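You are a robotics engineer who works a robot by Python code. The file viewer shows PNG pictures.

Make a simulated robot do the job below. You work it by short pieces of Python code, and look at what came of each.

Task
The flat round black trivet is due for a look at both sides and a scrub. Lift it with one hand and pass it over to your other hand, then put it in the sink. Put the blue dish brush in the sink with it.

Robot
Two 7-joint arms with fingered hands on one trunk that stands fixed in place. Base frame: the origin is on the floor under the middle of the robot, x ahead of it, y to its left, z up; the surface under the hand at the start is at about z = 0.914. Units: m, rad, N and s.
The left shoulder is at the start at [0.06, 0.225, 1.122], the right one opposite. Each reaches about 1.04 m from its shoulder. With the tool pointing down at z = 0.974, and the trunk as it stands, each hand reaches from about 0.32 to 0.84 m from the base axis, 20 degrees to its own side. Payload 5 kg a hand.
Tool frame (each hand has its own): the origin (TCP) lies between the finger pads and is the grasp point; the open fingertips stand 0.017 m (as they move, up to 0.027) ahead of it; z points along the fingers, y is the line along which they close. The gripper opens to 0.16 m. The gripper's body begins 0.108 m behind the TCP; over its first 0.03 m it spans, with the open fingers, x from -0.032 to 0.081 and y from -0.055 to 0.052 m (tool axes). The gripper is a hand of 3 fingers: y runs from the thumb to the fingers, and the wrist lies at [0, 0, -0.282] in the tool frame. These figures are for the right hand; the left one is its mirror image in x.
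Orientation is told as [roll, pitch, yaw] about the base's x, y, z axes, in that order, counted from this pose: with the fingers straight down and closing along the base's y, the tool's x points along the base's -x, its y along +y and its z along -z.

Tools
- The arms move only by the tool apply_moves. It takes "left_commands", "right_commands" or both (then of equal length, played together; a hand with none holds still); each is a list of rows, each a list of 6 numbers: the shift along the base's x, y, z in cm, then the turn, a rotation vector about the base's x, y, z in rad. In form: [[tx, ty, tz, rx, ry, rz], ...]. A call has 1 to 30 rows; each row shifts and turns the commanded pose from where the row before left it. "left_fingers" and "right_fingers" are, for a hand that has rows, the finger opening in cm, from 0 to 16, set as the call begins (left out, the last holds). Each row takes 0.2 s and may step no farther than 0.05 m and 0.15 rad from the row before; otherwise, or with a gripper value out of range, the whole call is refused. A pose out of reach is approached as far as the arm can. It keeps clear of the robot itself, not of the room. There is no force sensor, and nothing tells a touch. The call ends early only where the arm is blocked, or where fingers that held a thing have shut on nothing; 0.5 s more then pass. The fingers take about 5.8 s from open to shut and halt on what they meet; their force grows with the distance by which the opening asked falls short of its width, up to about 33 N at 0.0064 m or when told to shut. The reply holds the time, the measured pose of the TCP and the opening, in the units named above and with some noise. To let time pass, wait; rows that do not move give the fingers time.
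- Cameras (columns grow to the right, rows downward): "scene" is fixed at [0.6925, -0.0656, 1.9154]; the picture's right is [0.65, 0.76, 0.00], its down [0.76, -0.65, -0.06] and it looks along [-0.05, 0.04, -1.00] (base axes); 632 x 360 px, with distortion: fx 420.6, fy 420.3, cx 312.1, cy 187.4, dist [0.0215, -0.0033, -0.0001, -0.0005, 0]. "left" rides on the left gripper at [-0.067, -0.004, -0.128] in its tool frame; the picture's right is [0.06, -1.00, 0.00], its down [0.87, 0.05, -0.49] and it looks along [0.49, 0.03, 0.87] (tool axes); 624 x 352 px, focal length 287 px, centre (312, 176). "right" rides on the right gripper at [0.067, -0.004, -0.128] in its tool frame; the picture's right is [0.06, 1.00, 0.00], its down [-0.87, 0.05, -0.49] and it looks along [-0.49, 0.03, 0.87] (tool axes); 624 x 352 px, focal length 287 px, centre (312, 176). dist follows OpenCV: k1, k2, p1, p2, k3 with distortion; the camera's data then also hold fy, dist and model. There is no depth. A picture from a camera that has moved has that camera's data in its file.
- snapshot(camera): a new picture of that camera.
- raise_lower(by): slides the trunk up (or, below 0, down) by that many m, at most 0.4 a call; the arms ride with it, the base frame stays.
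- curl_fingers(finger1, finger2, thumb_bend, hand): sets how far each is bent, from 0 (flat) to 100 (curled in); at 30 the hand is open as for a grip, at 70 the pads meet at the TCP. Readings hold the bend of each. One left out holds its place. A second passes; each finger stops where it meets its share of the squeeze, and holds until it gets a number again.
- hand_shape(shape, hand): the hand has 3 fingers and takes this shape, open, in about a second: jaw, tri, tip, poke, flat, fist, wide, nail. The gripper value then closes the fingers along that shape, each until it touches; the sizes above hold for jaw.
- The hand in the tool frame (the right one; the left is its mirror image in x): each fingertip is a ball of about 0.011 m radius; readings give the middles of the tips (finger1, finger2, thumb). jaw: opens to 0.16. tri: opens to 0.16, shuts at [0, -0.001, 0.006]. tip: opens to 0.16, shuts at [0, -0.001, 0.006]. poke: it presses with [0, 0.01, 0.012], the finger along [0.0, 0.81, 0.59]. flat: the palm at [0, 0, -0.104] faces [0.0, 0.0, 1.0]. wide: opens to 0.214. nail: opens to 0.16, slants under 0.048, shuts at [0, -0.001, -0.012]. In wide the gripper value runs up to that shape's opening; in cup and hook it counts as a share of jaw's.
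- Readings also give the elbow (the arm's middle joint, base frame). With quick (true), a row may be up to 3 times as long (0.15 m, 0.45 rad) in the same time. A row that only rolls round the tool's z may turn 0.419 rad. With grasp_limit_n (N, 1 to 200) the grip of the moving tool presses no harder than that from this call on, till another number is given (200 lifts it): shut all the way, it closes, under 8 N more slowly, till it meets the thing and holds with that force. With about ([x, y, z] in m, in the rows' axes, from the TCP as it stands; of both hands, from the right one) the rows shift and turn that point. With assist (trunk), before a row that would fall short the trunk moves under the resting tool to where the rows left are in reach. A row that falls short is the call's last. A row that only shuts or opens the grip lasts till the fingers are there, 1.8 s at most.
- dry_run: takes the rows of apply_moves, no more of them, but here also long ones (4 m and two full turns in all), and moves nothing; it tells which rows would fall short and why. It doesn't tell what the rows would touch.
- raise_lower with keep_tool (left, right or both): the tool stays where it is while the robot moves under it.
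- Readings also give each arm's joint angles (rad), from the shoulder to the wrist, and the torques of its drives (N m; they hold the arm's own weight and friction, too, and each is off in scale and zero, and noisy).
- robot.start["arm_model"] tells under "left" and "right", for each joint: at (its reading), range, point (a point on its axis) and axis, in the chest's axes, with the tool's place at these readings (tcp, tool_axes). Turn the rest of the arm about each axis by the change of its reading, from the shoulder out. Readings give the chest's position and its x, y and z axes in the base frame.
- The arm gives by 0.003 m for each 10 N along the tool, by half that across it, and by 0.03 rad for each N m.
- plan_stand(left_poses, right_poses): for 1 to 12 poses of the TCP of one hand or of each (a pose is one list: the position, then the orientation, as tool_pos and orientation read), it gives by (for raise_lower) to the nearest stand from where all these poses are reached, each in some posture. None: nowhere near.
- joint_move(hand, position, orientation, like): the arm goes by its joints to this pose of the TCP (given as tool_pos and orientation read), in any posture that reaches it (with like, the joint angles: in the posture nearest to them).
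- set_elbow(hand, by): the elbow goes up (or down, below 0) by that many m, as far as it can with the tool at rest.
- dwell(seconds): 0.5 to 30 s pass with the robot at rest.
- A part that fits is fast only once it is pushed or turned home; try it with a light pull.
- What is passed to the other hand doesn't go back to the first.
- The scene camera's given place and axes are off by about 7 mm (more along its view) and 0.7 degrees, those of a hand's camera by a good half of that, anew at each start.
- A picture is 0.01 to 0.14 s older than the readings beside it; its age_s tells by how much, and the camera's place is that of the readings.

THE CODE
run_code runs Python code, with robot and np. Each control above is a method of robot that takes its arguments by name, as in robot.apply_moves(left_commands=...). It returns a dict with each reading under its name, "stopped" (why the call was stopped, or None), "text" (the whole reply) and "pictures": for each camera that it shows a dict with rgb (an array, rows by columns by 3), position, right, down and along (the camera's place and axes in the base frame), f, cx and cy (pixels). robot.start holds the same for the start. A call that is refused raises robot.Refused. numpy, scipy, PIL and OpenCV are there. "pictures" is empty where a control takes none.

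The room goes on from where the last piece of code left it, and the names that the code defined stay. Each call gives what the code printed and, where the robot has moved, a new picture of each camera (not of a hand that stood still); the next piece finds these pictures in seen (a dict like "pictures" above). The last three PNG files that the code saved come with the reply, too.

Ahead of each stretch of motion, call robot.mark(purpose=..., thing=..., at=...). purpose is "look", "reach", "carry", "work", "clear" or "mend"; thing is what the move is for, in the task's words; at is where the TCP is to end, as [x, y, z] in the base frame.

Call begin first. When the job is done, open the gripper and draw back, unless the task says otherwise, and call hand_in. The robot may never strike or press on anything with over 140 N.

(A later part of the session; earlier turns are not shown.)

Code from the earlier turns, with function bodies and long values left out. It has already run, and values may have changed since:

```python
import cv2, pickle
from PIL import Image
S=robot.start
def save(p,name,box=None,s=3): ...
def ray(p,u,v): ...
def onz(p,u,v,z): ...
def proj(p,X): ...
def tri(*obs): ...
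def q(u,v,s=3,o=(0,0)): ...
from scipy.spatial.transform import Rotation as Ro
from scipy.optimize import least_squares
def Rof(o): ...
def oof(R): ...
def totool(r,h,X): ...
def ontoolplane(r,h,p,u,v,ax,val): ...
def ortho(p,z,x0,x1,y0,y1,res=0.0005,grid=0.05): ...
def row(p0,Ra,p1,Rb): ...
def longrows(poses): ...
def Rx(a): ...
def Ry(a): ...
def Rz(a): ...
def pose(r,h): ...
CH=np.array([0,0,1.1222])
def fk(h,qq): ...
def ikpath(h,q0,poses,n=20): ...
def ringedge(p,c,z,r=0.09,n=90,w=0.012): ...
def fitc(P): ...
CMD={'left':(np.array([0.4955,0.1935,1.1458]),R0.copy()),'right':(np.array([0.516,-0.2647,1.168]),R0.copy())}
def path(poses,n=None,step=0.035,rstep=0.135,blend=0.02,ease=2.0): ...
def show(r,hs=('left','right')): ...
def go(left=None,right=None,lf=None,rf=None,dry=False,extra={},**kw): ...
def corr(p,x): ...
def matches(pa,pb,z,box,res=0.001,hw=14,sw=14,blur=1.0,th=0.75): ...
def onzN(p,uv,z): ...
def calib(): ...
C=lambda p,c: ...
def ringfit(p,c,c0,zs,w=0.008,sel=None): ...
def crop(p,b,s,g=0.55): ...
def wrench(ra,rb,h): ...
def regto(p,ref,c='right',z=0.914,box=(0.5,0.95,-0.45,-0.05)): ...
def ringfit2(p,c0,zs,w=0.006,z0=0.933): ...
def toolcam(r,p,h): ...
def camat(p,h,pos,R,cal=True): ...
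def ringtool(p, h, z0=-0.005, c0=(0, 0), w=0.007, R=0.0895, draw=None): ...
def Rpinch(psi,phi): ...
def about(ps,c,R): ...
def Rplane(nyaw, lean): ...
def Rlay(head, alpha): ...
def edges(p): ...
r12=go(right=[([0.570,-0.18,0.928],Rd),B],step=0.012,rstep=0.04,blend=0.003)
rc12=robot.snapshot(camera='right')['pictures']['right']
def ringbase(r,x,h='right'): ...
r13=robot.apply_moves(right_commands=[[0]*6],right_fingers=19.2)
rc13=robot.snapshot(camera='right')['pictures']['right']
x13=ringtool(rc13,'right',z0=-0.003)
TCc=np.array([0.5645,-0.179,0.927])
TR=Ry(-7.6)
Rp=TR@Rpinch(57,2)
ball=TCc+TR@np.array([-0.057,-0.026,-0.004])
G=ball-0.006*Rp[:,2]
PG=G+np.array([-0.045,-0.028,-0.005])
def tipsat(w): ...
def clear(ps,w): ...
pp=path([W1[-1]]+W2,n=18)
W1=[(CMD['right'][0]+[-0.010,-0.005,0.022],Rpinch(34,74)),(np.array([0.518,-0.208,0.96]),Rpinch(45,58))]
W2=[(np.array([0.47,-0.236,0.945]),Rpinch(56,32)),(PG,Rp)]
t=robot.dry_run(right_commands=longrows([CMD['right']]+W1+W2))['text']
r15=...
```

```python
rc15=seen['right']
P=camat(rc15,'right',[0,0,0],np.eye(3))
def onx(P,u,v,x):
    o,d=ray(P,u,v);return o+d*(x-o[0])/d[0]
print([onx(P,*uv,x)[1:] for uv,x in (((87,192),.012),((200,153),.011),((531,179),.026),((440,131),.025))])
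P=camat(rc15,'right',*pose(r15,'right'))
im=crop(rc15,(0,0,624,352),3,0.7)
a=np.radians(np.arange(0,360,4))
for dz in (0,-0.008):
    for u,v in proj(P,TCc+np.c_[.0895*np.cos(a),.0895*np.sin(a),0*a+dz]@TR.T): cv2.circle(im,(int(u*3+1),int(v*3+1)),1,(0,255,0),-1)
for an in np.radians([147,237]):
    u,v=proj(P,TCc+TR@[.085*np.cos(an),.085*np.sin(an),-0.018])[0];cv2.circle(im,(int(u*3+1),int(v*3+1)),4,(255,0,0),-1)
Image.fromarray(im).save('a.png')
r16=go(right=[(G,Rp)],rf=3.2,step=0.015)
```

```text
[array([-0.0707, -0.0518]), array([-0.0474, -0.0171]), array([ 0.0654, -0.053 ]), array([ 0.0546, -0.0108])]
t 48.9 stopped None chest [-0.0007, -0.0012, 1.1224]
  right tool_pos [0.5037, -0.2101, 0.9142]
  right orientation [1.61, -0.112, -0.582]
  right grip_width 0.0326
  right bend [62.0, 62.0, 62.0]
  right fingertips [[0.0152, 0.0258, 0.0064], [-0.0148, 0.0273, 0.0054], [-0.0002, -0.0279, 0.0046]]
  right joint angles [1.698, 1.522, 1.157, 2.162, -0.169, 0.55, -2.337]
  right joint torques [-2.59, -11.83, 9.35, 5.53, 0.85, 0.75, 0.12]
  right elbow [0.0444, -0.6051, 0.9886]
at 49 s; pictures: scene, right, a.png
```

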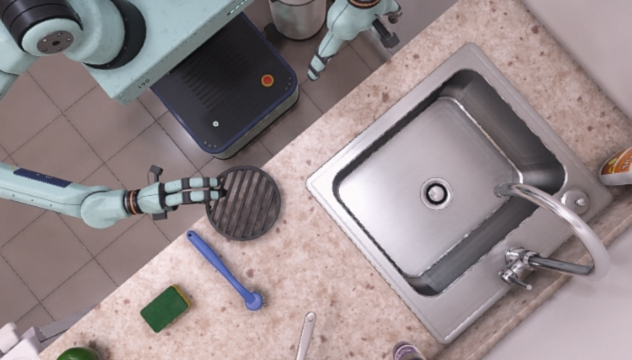

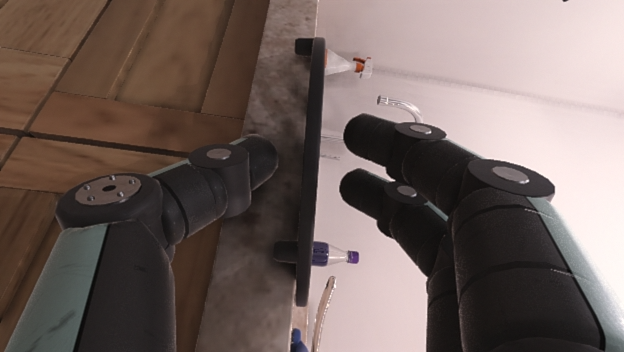

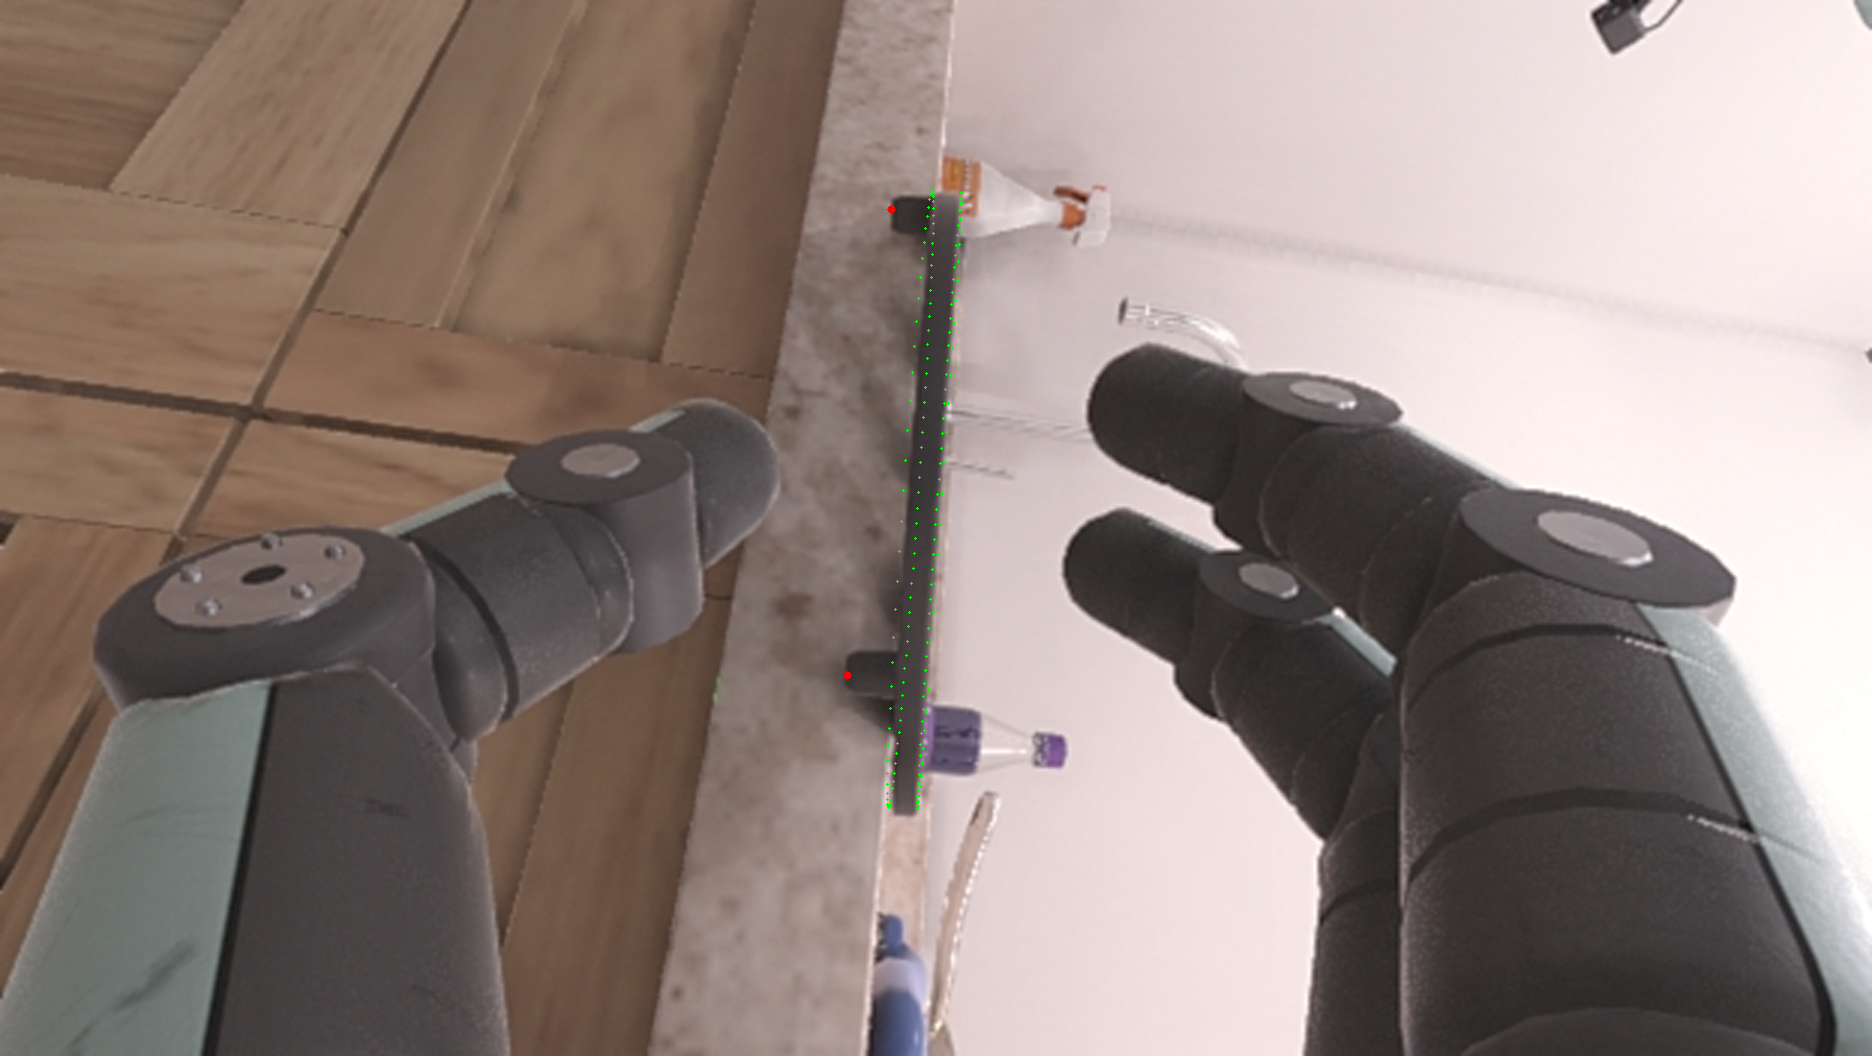

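```python
r17=robot.apply_moves(right_commands=[[0]*6],right_fingers=0,grasp_limit_n=200);show(r17,['right'])
print(wrench(r16,r17,'right'))
rc17=robot.snapshot(camera='right')['pictures']['right']
Image.fromarray(crop(rc17,(0,0,624,352),3,0.6)).save('a.png')
save(robot.snapshot(camera='scene')['pictures']['scene'],'b.png',(140,140,300,260),s=8)
```

```text
t 50.7 stopped None chest [-0.0005, -0.0011, 1.1224]
  right tool_pos [0.5039, -0.2097, 0.914]
  right orientation [1.61, -0.114, -0.582]
  right grip_width 0.003
  right bend [69.0, 69.0, 70.0]
  right fingertips [[0.0159, 0.0122, 0.0056], [-0.014, 0.0118, 0.006], [0.0004, -0.0113, 0.0046]]
  right joint angles [1.698, 1.522, 1.157, 2.162, -0.168, 0.546, -2.337]
  right joint torques [-3.01, -12.12, 9.1, 4.84, 0.78, 0.86, 0.03]
  right elbow [0.0444, -0.6051, 0.9886]
(array([0.461 , 0.2174, 0.3626]), array([-0.5926, -0.2129, -0.0391, -0.6316, -0.0147,  0.1094, -0.09  ]))
at 51 s; pictures: scene, right, a.png, b.png
```

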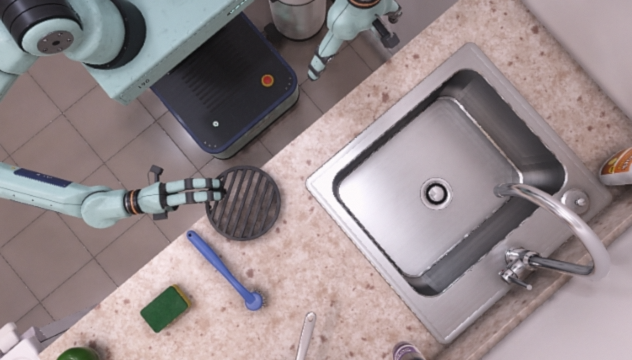

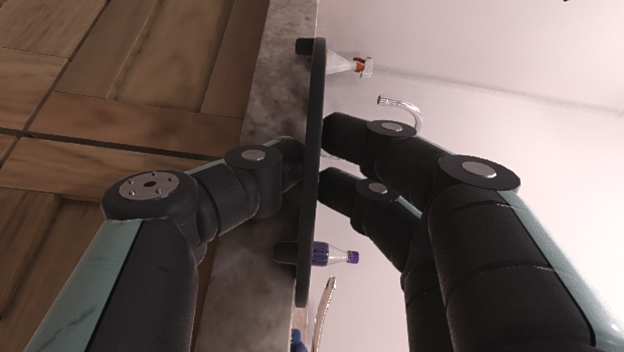

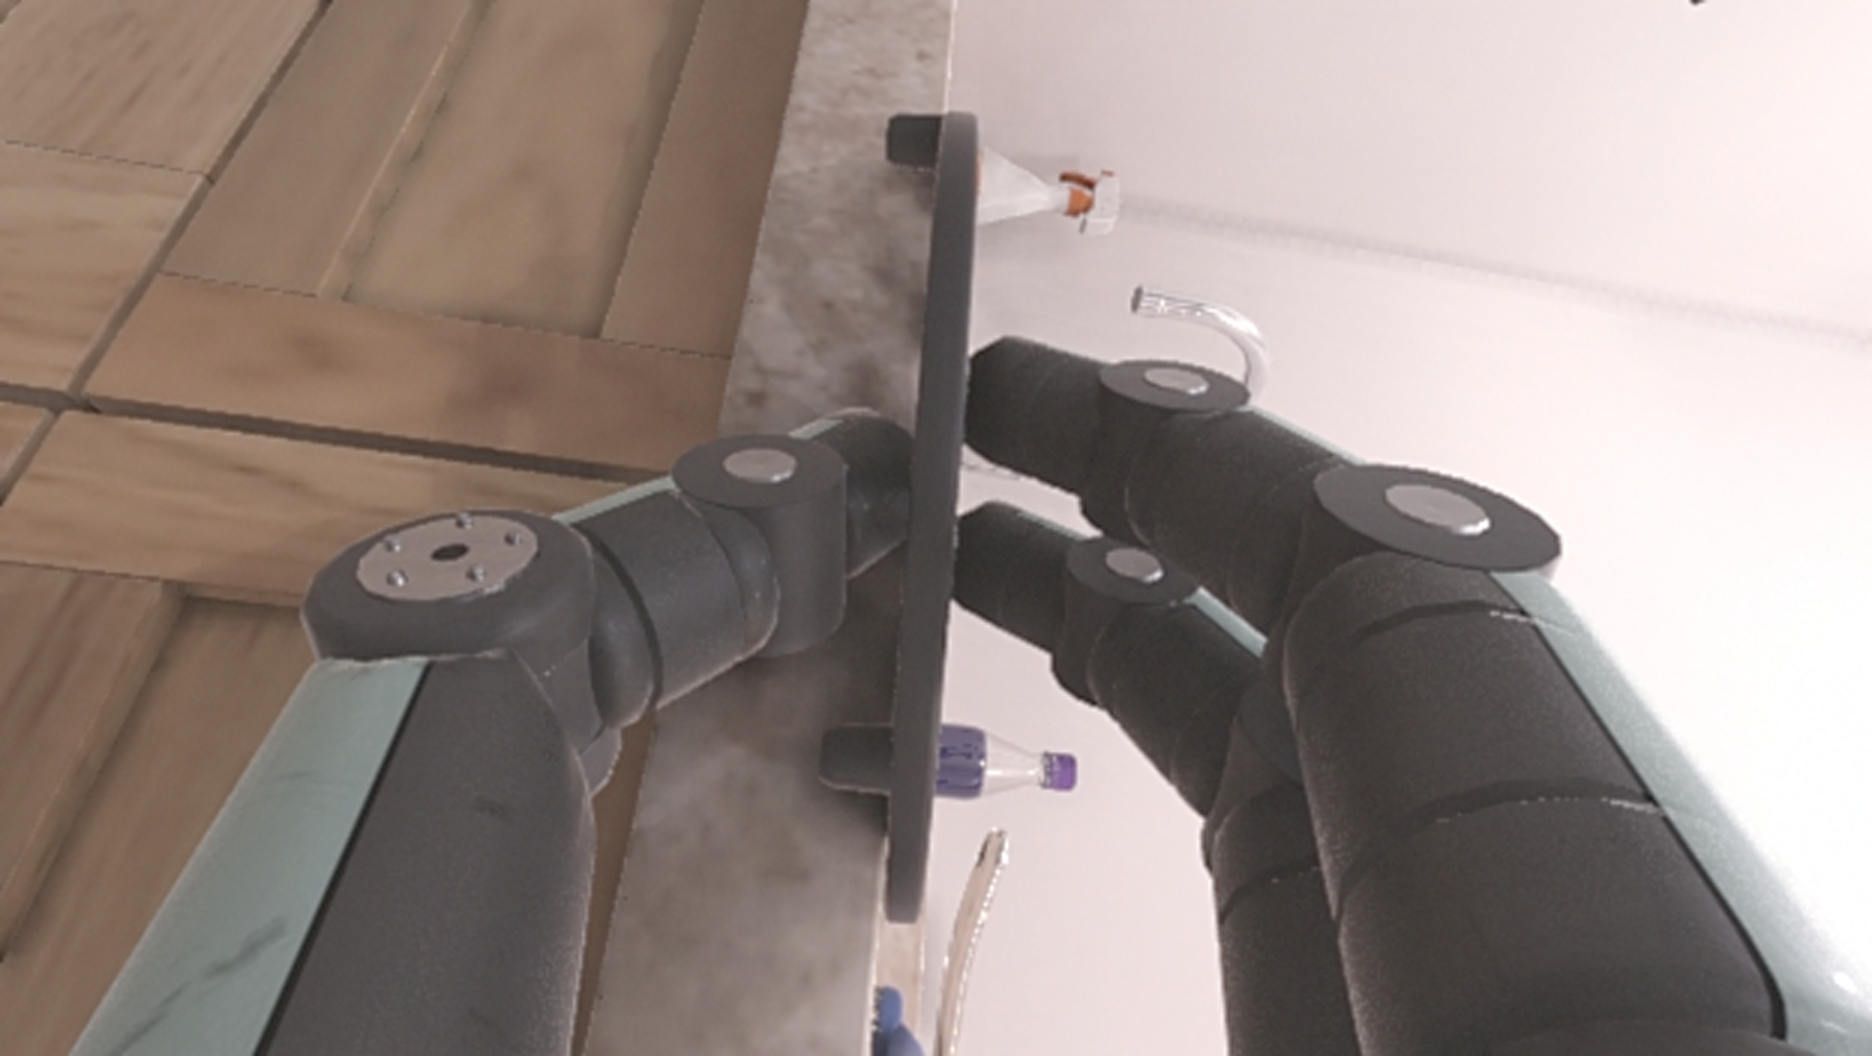

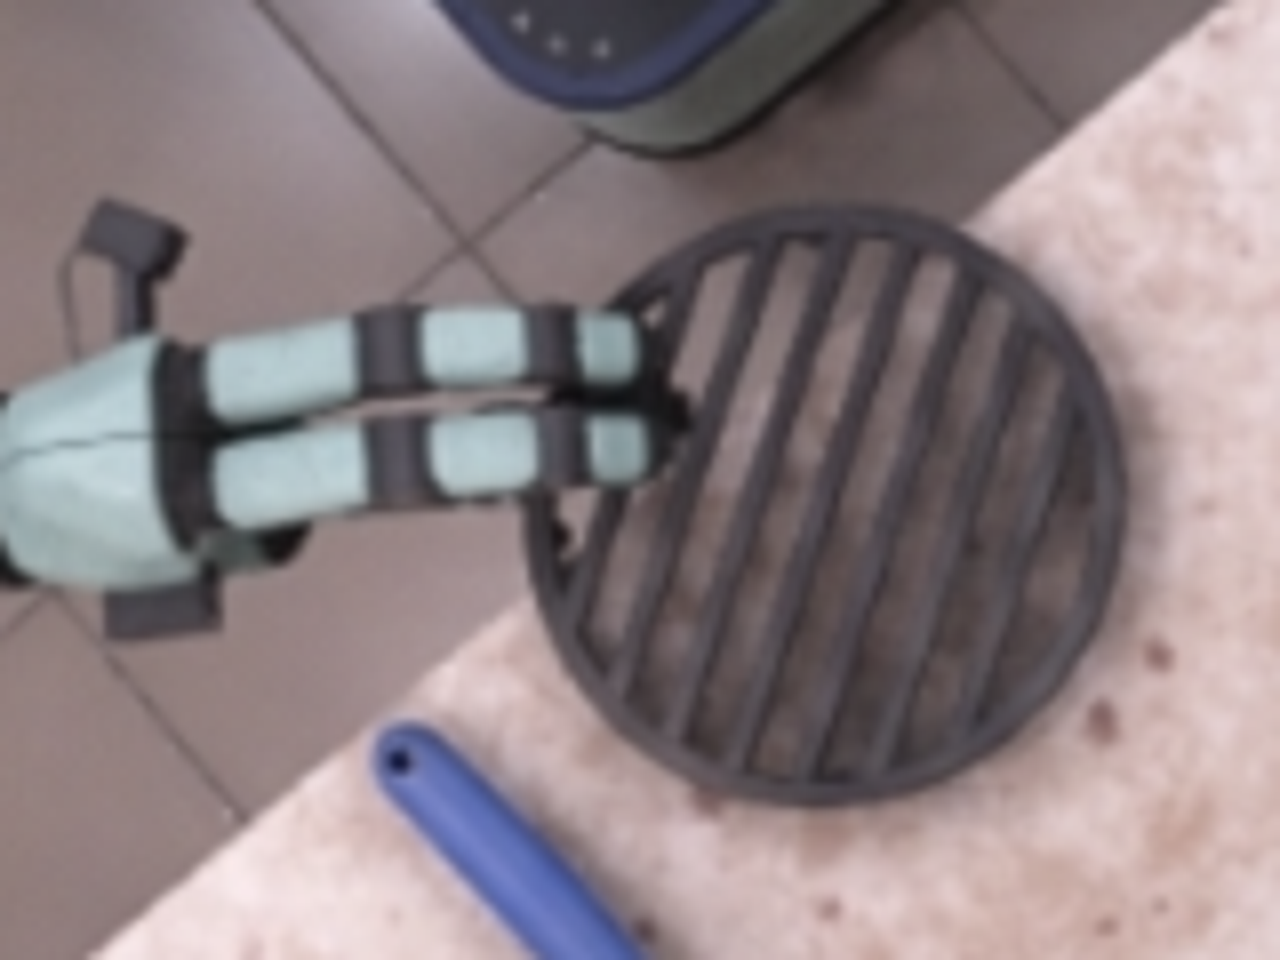

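```python
a=np.radians(np.arange(0,360,2))
MOD=np.vstack([np.c_[.0893*np.cos(a),.0893*np.sin(a),0*a+dz] for dz in (-0.001,-0.0065)]+
  [np.c_[.084*np.cos(f)+.004*np.cos(a[::20]),.084*np.sin(f)+.004*np.sin(a[::20]),0*a[::20]-0.018] for f in np.radians([57,147,237,327])])
OinR=((TCc-G)@Rp,Rp.T@TR)   # trivet pose in the right tool frame
def hand_from_obj(c,R,O): Rh=R@O[1].T;return (c-Rh@O[0],Rh)
def obj_from_hand(ps,O): return (ps[0]+ps[1]@O[0],ps[1]@O[1])
def roll(c,R,Rs,z):
    out=[]
    for Rn in Rs:
        X=c+MOD@R.T;i=X[:,2].argmin();c=X[i]-Rn@MOD[i];R=Rn
        c=c+[0,0,z-(c+MOD@R.T)[:,2].min()];out.append((c,R))
    return out
def tiltR(t,head=15): return Rz(head)@Ry(t)@Rz(-head)
Rs=[Ry(t) for t in np.arange(-7,0,1.)]+[tiltR(t) for t in range(0,91)]
RL_=roll(TCc,TR,Rs,0.914)[7:]
for t in (0,15,30,45,60,75,90): print(t,RL_[t][0],hand_from_obj(*RL_[t],OinR)[0])
Wt=[hand_from_obj(*RL_[t],OinR) for t in (0,15,30,45,60,75,90)]
t=robot.dry_run(right_commands=longrows([CMD['right']]+Wt))['text'];print(t)
robot.mark(purpose='carry',thing='trivet',at=[0.64,-0.15,1.08])
r18=go(right=Wt[:4],rstep=0.1,blend=0.005)
rc18=robot.snapshot(camera='right')['pictures']['right']
Image.fromarray(np.hstack([crop(p,(200,0,440,352),3,0.6) for p in (rc17,rc18)])).save('a.png')
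```

```text
0 [ 0.5675 -0.179   0.932 ] [ 0.5073 -0.21    0.9282]
15 [ 0.5742 -0.1772  0.9485] [ 0.5152 -0.2079  0.962 ]
30 [ 0.5848 -0.1744  0.9643] [ 0.5313 -0.2036  0.9941]
45 [ 0.5999 -0.1703  0.9817] [ 0.5557 -0.197   1.0259]
60 [ 0.6187 -0.1653  0.9946] [ 0.5873 -0.1886  1.05  ]
75 [ 0.6401 -0.1595  1.0019] [ 0.6238 -0.1788  1.0649]
90 [ 0.6627 -0.1535  1.0033] [ 0.6627 -0.1684  1.0695]
every row is in reach
right fingertips at the last pose, as now bent (base frame): [[0.669, -0.15, 1.074], [0.675, -0.172, 1.054], [0.651, -0.169, 1.066]]
t 53.4 stopped None chest [-0.0004, -0.0011, 1.1224]
  right tool_pos [0.5555, -0.1966, 1.0245]
  right orientation [0.898, 0.492, -0.742]
  right grip_width 0.0027
  right bend [70.0, 69.0, 70.0]
  right fingertips [[0.0148, 0.0117, 0.0045], [-0.014, 0.0118, 0.006], [0.0004, -0.0113, 0.0046]]
  right joint angles [1.145, 0.552, 0.979, 2.072, 0.188, 0.688, -1.403]
  right joint torques [-6.45, -14.13, 8.04, -6.12, 1.1, 0.74, 0.23]
  right elbow [0.1821, -0.521, 1.3633]
at 53 s; pictures: scene, right, a.png
```

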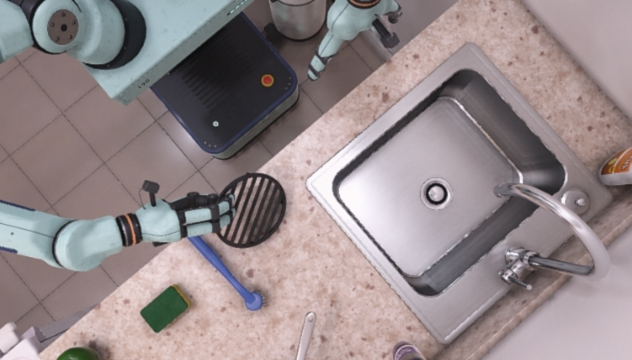

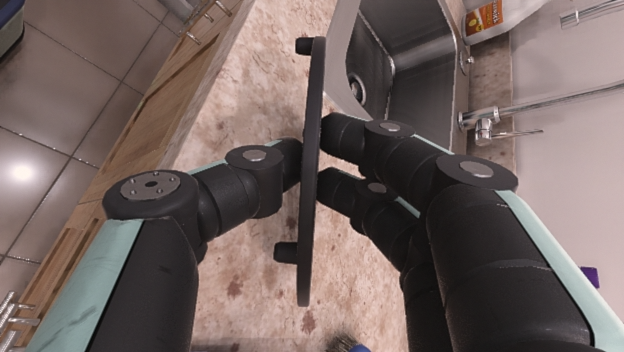

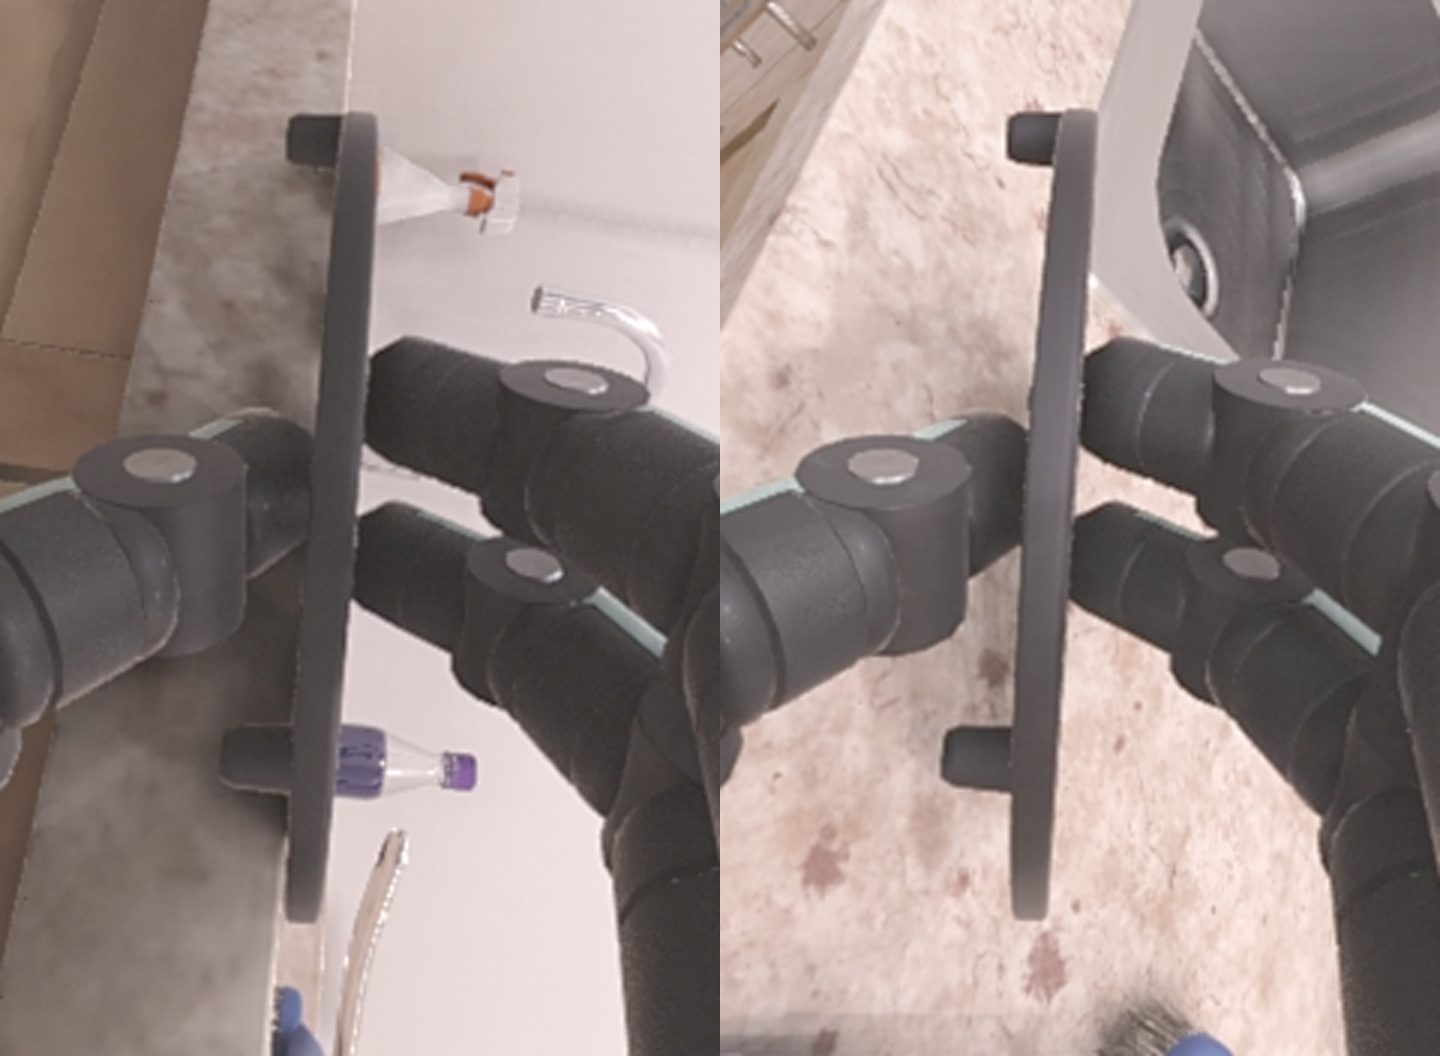

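```python
def Robj(yaw,top,t=90): return Rz(yaw)@Ry(t)@Rz(180-top)
Hc=np.array([0.635,-0.09,1.085]);HR=Robj(-12,168)
def leftgrip(c,R,th=120,r=0.056,back=0):
    e=R@[np.cos(np.radians(th)),np.sin(np.radians(th)),0];z=-e;y=-R[:,2]
    return (c+R@[0,0,-0.0035]+e*(r+0.006+back),np.c_[np.cross(y,z),y,z])
WR=[Wt[4],Wt[5],hand_from_obj(np.array([0.655,-0.148,1.02]),Robj(11,191,88),OinR),hand_from_obj(Hc,HR,OinR)]
WL=[leftgrip(Hc,HR,back=0.065)]
print(WR[-1][0],WL[0][0],leftgrip(Hc,HR)[0])
ikpath('right',r18['right_joint angles'],[CMD['right']]+WR);ikpath('left',S['left_joint angles'],[CMD['left']]+WL+[leftgrip(Hc,HR)])
n=18
t=robot.dry_run(right_commands=longrows(path([CMD['right']]+WR,n=n,blend=0.008)),left_commands=longrows(path([CMD['left']]+WL,n=n)))['text'];print(t)
if t.startswith('every'):
    robot.mark(purpose='carry',thing='trivet',at=list(map(float,WR[-1][0])))
    r19=go(right=WR,left=WL,lf=5.0,n=n,blend=0.008)
    rc19=robot.snapshot(camera='right')['pictures']['right']
    Image.fromarray(np.hstack([crop(p,(200,0,440,352),3,0.6) for p in (rc18,rc19)])).save('a.png')
```

```text
[ 0.6224 -0.1312  1.1375] [0.6512 0.003  1.17  ] [ 0.6412 -0.0442  1.1265]
[ 0.5873 -0.1886  1.05  ] q [ 0.81  0.51  0.75  1.82 -0.04  0.98 -1.05] elbow [ 0.232 -0.474  1.389] wrist [ 0.543 -0.395  1.236] smin 0.171 err 0.0000
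[ 0.6238 -0.1788  1.0649] q [ 0.54  0.63  0.6   1.5  -0.3   1.34 -0.82] elbow [ 0.295 -0.439  1.371] wrist [ 0.629 -0.372  1.27 ] smin 0.153 err 0.0000
[ 0.6527 -0.1678  1.0849] q [ 0.4   0.77  0.52  1.19 -0.42  1.69 -0.71] elbow [ 0.346 -0.41   1.338] wrist [ 0.694 -0.366  1.281] smin 0.119 err 0.0000
[ 0.6224 -0.1312  1.1375] q [ 0.72  0.57  0.7   1.71  0.31  1.15 -0.64] elbow [ 0.259 -0.467  1.376] wrist [ 0.577 -0.39   1.238] smin 0.123 err 0.0000
[0.6512 0.003  1.17  ] q [-0.2   0.71 -0.1   1.14  0.04  1.71  2.44] elbow [0.347 0.268 1.402] wrist [0.695 0.208 1.358] smin 0.119 err 0.0000
[ 0.6412 -0.0442  1.1265] q [-0.25  0.74 -0.09  1.26  0.14  1.52  2.49] elbow [0.351 0.25  1.4  ] wrist [0.685 0.161 1.315] smin 0.124 err 0.0000
every row is in reach
left fingertips at the last pose, as now bent (base frame): [[0.563, 0.028, 1.155], [0.559, 0.008, 1.177], [0.74, -0.02, 1.166]]
right fingertips at the last pose, as now bent (base frame): [[0.635, -0.123, 1.149], [0.633, -0.133, 1.12], [0.611, -0.125, 1.135]]
t 57.5 stopped None chest [-0.0003, -0.0011, 1.1224]
  left tool_pos [0.6509, 0.003, 1.1684]
  left orientation [0.005, 0.836, 1.367]
  left grip_width 0.0485
  left bend [58.0, 58.0, 58.0]
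  left fingertips [[-0.0151, 0.0344, 0.0072], [0.0154, 0.0351, 0.0077], [-0.0001, -0.0361, 0.0049]]
  left joint angles [-0.216, 0.714, -0.119, 1.152, 0.049, 1.71, 2.438]
  left joint torques [-8.24, -25.1, 3.7, -9.61, 1.38, 0.63, 0.08]
  left elbow [0.3485, 0.2667, 1.4037]
  right tool_pos [0.6216, -0.1312, 1.1371]
  right orientation [-0.042, 1.198, -1.786]
  right grip_width 0.0026
  right bend [69.0, 69.0, 70.0]
  right fingertips [[0.0153, 0.0136, 0.0054], [-0.014, 0.0118, 0.006], [0.0004, -0.0113, 0.0046]]
  right joint angles [0.703, 0.562, 0.677, 1.712, 0.312, 1.154, -0.644]
  right joint torques [-9.42, -17.42, 9.67, -9.19, 2.94, 1.47, 0.07]
  right elbow [0.259, -0.4647, 1.3785]
at 57 s; pictures: scene, right, left, a.png
```

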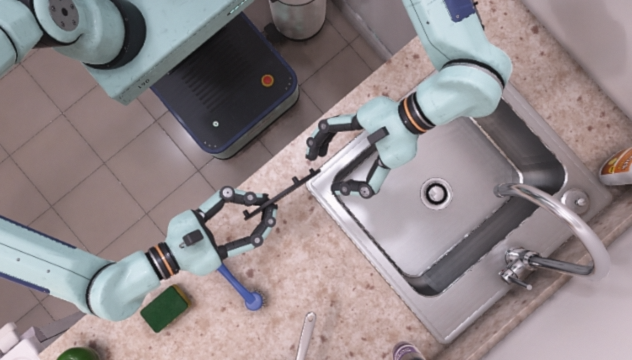

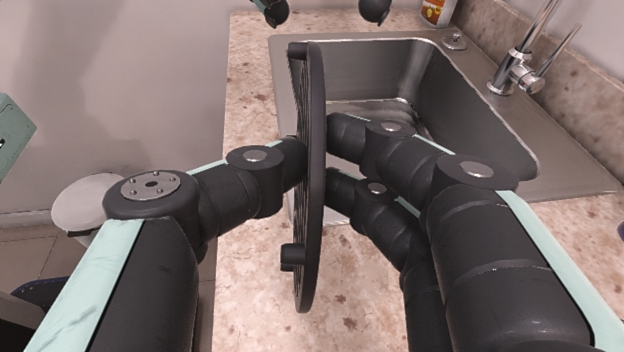

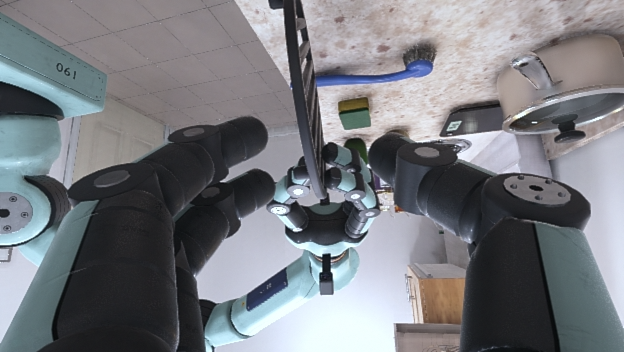

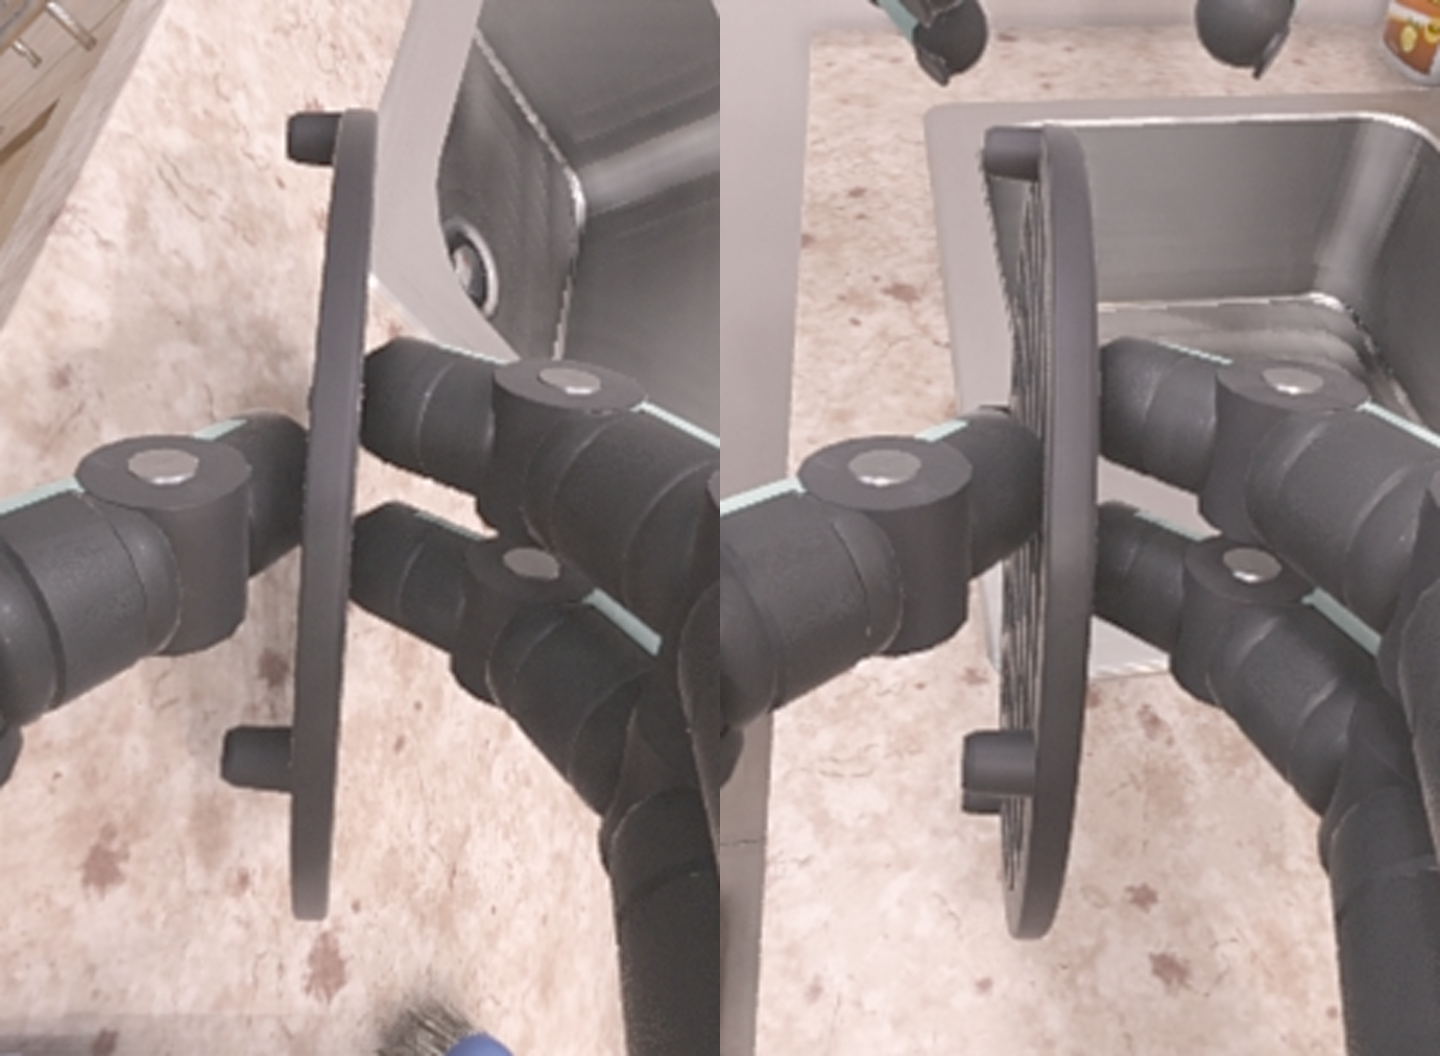

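```python
v19=dict(seen)
def overlay(P,c,R,box,s,g=0.7):
    im=crop(P,box,s,g);a=np.radians(np.arange(0,360,4))
    f=lambda u,v:(int((u-box[0]+.5)*s),int((v-box[1]+.5)*s))
    for dz in (0,-0.007):
        for u,v in proj(P,c+np.c_[.0895*np.cos(a),.0895*np.sin(a),0*a+dz]@R.T):
            if abs(u)<3000 and abs(v)<3000: cv2.circle(im,f(u,v),1,(0,255,0),-1)
    for an in np.radians([57,147,237,327]):
        u,v=proj(P,c+R@[.085*np.cos(an),.085*np.sin(an),-0.018])[0]
        if abs(u)<3000 and abs(v)<3000: cv2.circle(im,f(u,v),4,(255,0,0),-1)
    return im
def foot(an): an=np.radians(an);return np.array([.085*np.cos(an),.085*np.sin(an),-0.018])
Pt=camat(v19['right'],'right',[0,0,0],np.eye(3));pv=np.array([0,0,0.006])
def Oof(x): R=Ro.from_rotvec(x[:3]).as_matrix();return (pv+R@(OinR[0]-pv)+x[3:],R@OinR[1])
o17={147:q(287,140,3,(200,0)),237:q(220,758,3,(200,0))};o19={147:q(264,152,3,(200,0)),237:q(243,762,3,(200,0))}
bias={k:np.array(v)-proj(Pt,OinR[0]+OinR[1]@foot(k))[0] for k,v in o17.items()};print(bias)
def res(x):
    O=Oof(x);e=[proj(Pt,O[0]+O[1]@foot(k))[0]+bias[k]-v for k,v in o19.items()]
    e.append([proj(Pt,O[0]+O[1]@foot(327))[0][0]-q(243,797,3,(200,0))[0]])
    return np.r_[np.concatenate(e)/0.5,x[3:]/0.001,x[:3]/0.2]
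f=least_squares(res,np.zeros(6),x_scale=[.01]*3+[.001]*3);print(f.x,f.fun.round(1))
OinR2=Oof(f.x);c19,R19=obj_from_hand(pose(r19,'right'),OinR2);print(c19,R19[:,2])
Image.fromarray(np.hstack([overlay(camat(v19[h],h,*pose(r19,h)),c19,R19,(200,0,440,352),4) for h in ('right','left')])).save('a.png')
Image.fromarray(overlay(C(v19['scene'],'scene'),c19,R19,(210,110,400,260),8)).save('b.png')
```

```text
{147: array([-0.0629,  5.7196]), 237: array([-1.1092,  2.7541])}
[ 0.1077 -0.0551  0.0113  0.0002  0.0006  0.0003] [-0.1 -0.  -0.1  0.1  0.   0.2  0.6  0.3  0.5 -0.3  0.1]
[ 0.6283 -0.0916  1.0824] [ 0.9922 -0.1126 -0.0531]
at 57 s; pictures: a.png, b.png
```

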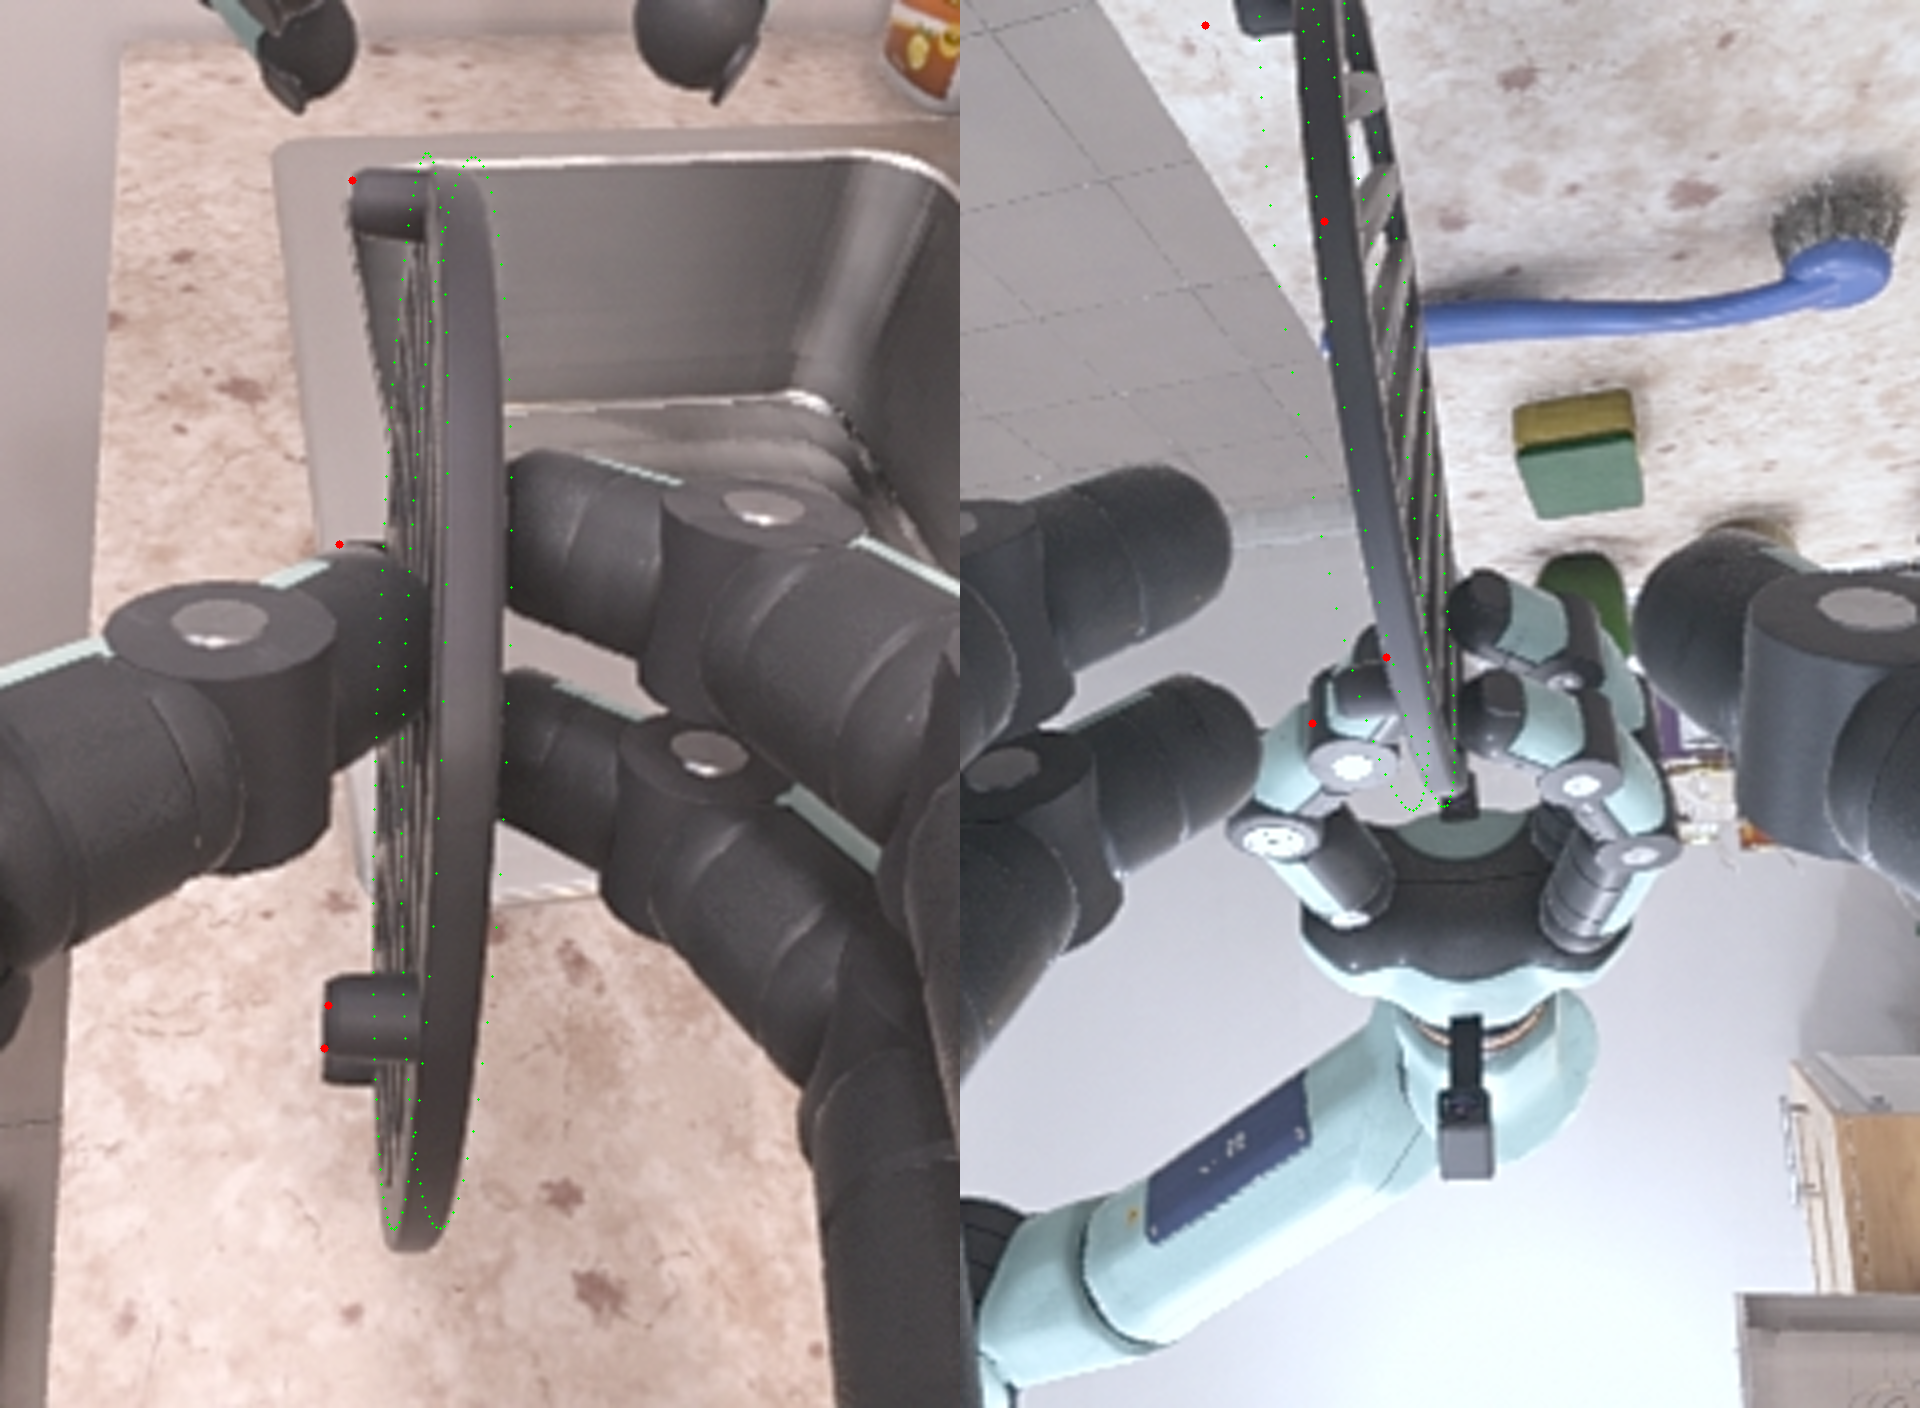

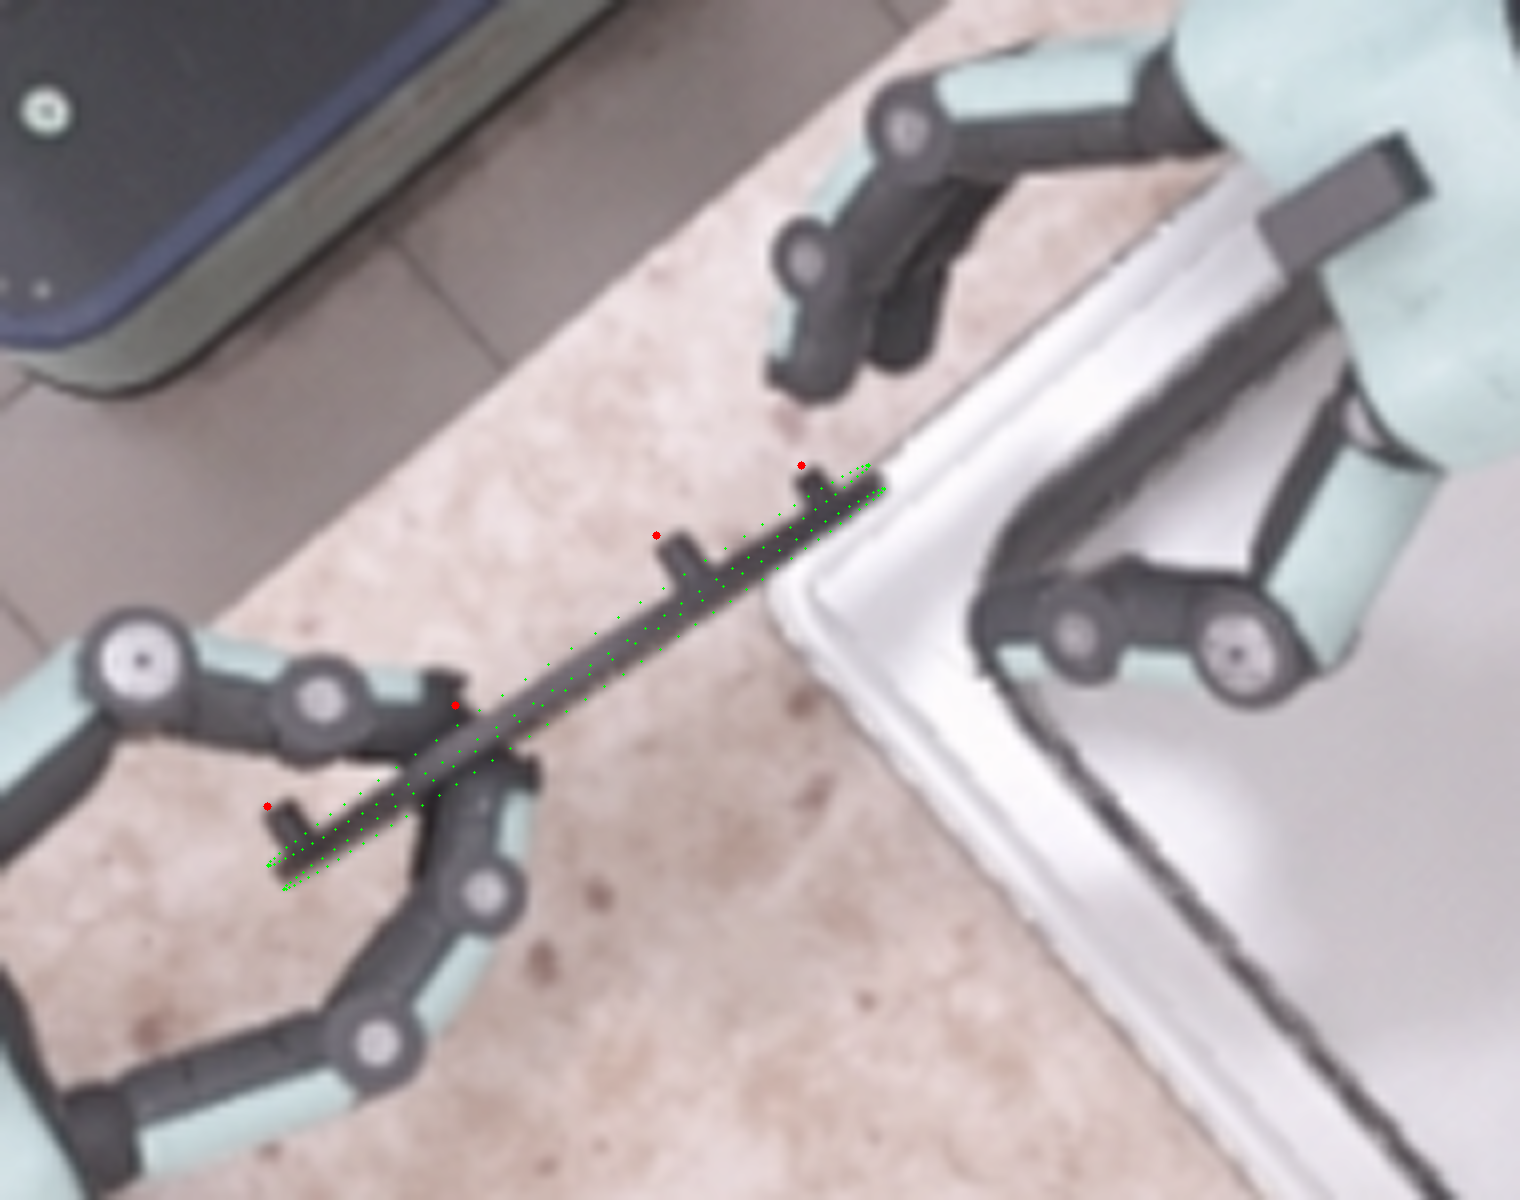

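```python
R19=R19@Rz(-2.5);c19=c19+R19[:,2]*0.001
GL=leftgrip(c19,R19,th=119,r=0.057);print(GL[0],oof(GL[1]))
Pl=camat(v19['left'],'left',[0,0,0],np.eye(3))
print(proj(Pl,r19['left_fingertips']),[q(u-960,v,4,(200,0)) for u,v in ((1165,528),(1200,738),(1705,628))])
robot.mark(purpose='reach',thing='trivet',at=list(map(float,GL[0])))
r20=go(left=[leftgrip(c19,R19,th=119,r=0.057,back=0.04),GL],lf=3.4,step=0.018,blend=0.006)
show(r20,['right'])
v20={c:robot.snapshot(camera=c)['pictures'][c] for c in ('scene','right','left')}
Image.fromarray(np.hstack([overlay(camat(v20[h],h,*pose(r20,h)),c19,R19,(200,0,440,352),4) for h in ('right','left')])).save('a.png')
Image.fromarray(overlay(C(v20['scene'],'scene'),c19,R19,(210,110,400,260),6)).save('b.png')
```

```text
[ 0.6335 -0.0403  1.1187] [0.0923 0.956  1.5333]
[[241.0249 138.4407]
 [250.0797 189.2168]
 [380.9452 159.1434]] [(250.875, 131.625), (259.625, 184.125), (385.875, 156.625)]
t 59.2 stopped None chest [-0.0004, -0.0013, 1.122]
  left tool_pos [0.6331, -0.0407, 1.1187]
  left orientation [0.085, 0.953, 1.525]
  left grip_width 0.0331
  left bend [62.0, 62.0, 61.0]
  left fingertips [[-0.0152, 0.027, 0.0057], [0.015, 0.0277, 0.0068], [-0.0007, -0.0282, 0.0048]]
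  left joint angles [-0.195, 0.703, -0.079, 1.396, 0.309, 1.424, 2.482]
  left joint torques [-8.83, -24.3, 3.92, -9.01, 1.38, 0.71, 0.12]
  left elbow [0.3459, 0.2718, 1.4039]
t 59.2 stopped None chest [-0.0004, -0.0013, 1.122]
  right tool_pos [0.6215, -0.1313, 1.1371]
  right orientation [-0.045, 1.2, -1.788]
  right grip_width 0.0025
  right bend [69.0, 69.0, 70.0]
  right fingertips [[0.0153, 0.0136, 0.0054], [-0.014, 0.0118, 0.006], [0.0004, -0.0113, 0.0046]]
  right joint angles [0.702, 0.562, 0.677, 1.71, 0.311, 1.155, -0.642]
  right joint torques [-9.8, -17.27, 9.76, -9.34, 2.86, 1.43, 0.04]
  right elbow [0.2591, -0.4674, 1.3769]
at 59 s; pictures: scene, left, a.png, b.png
```

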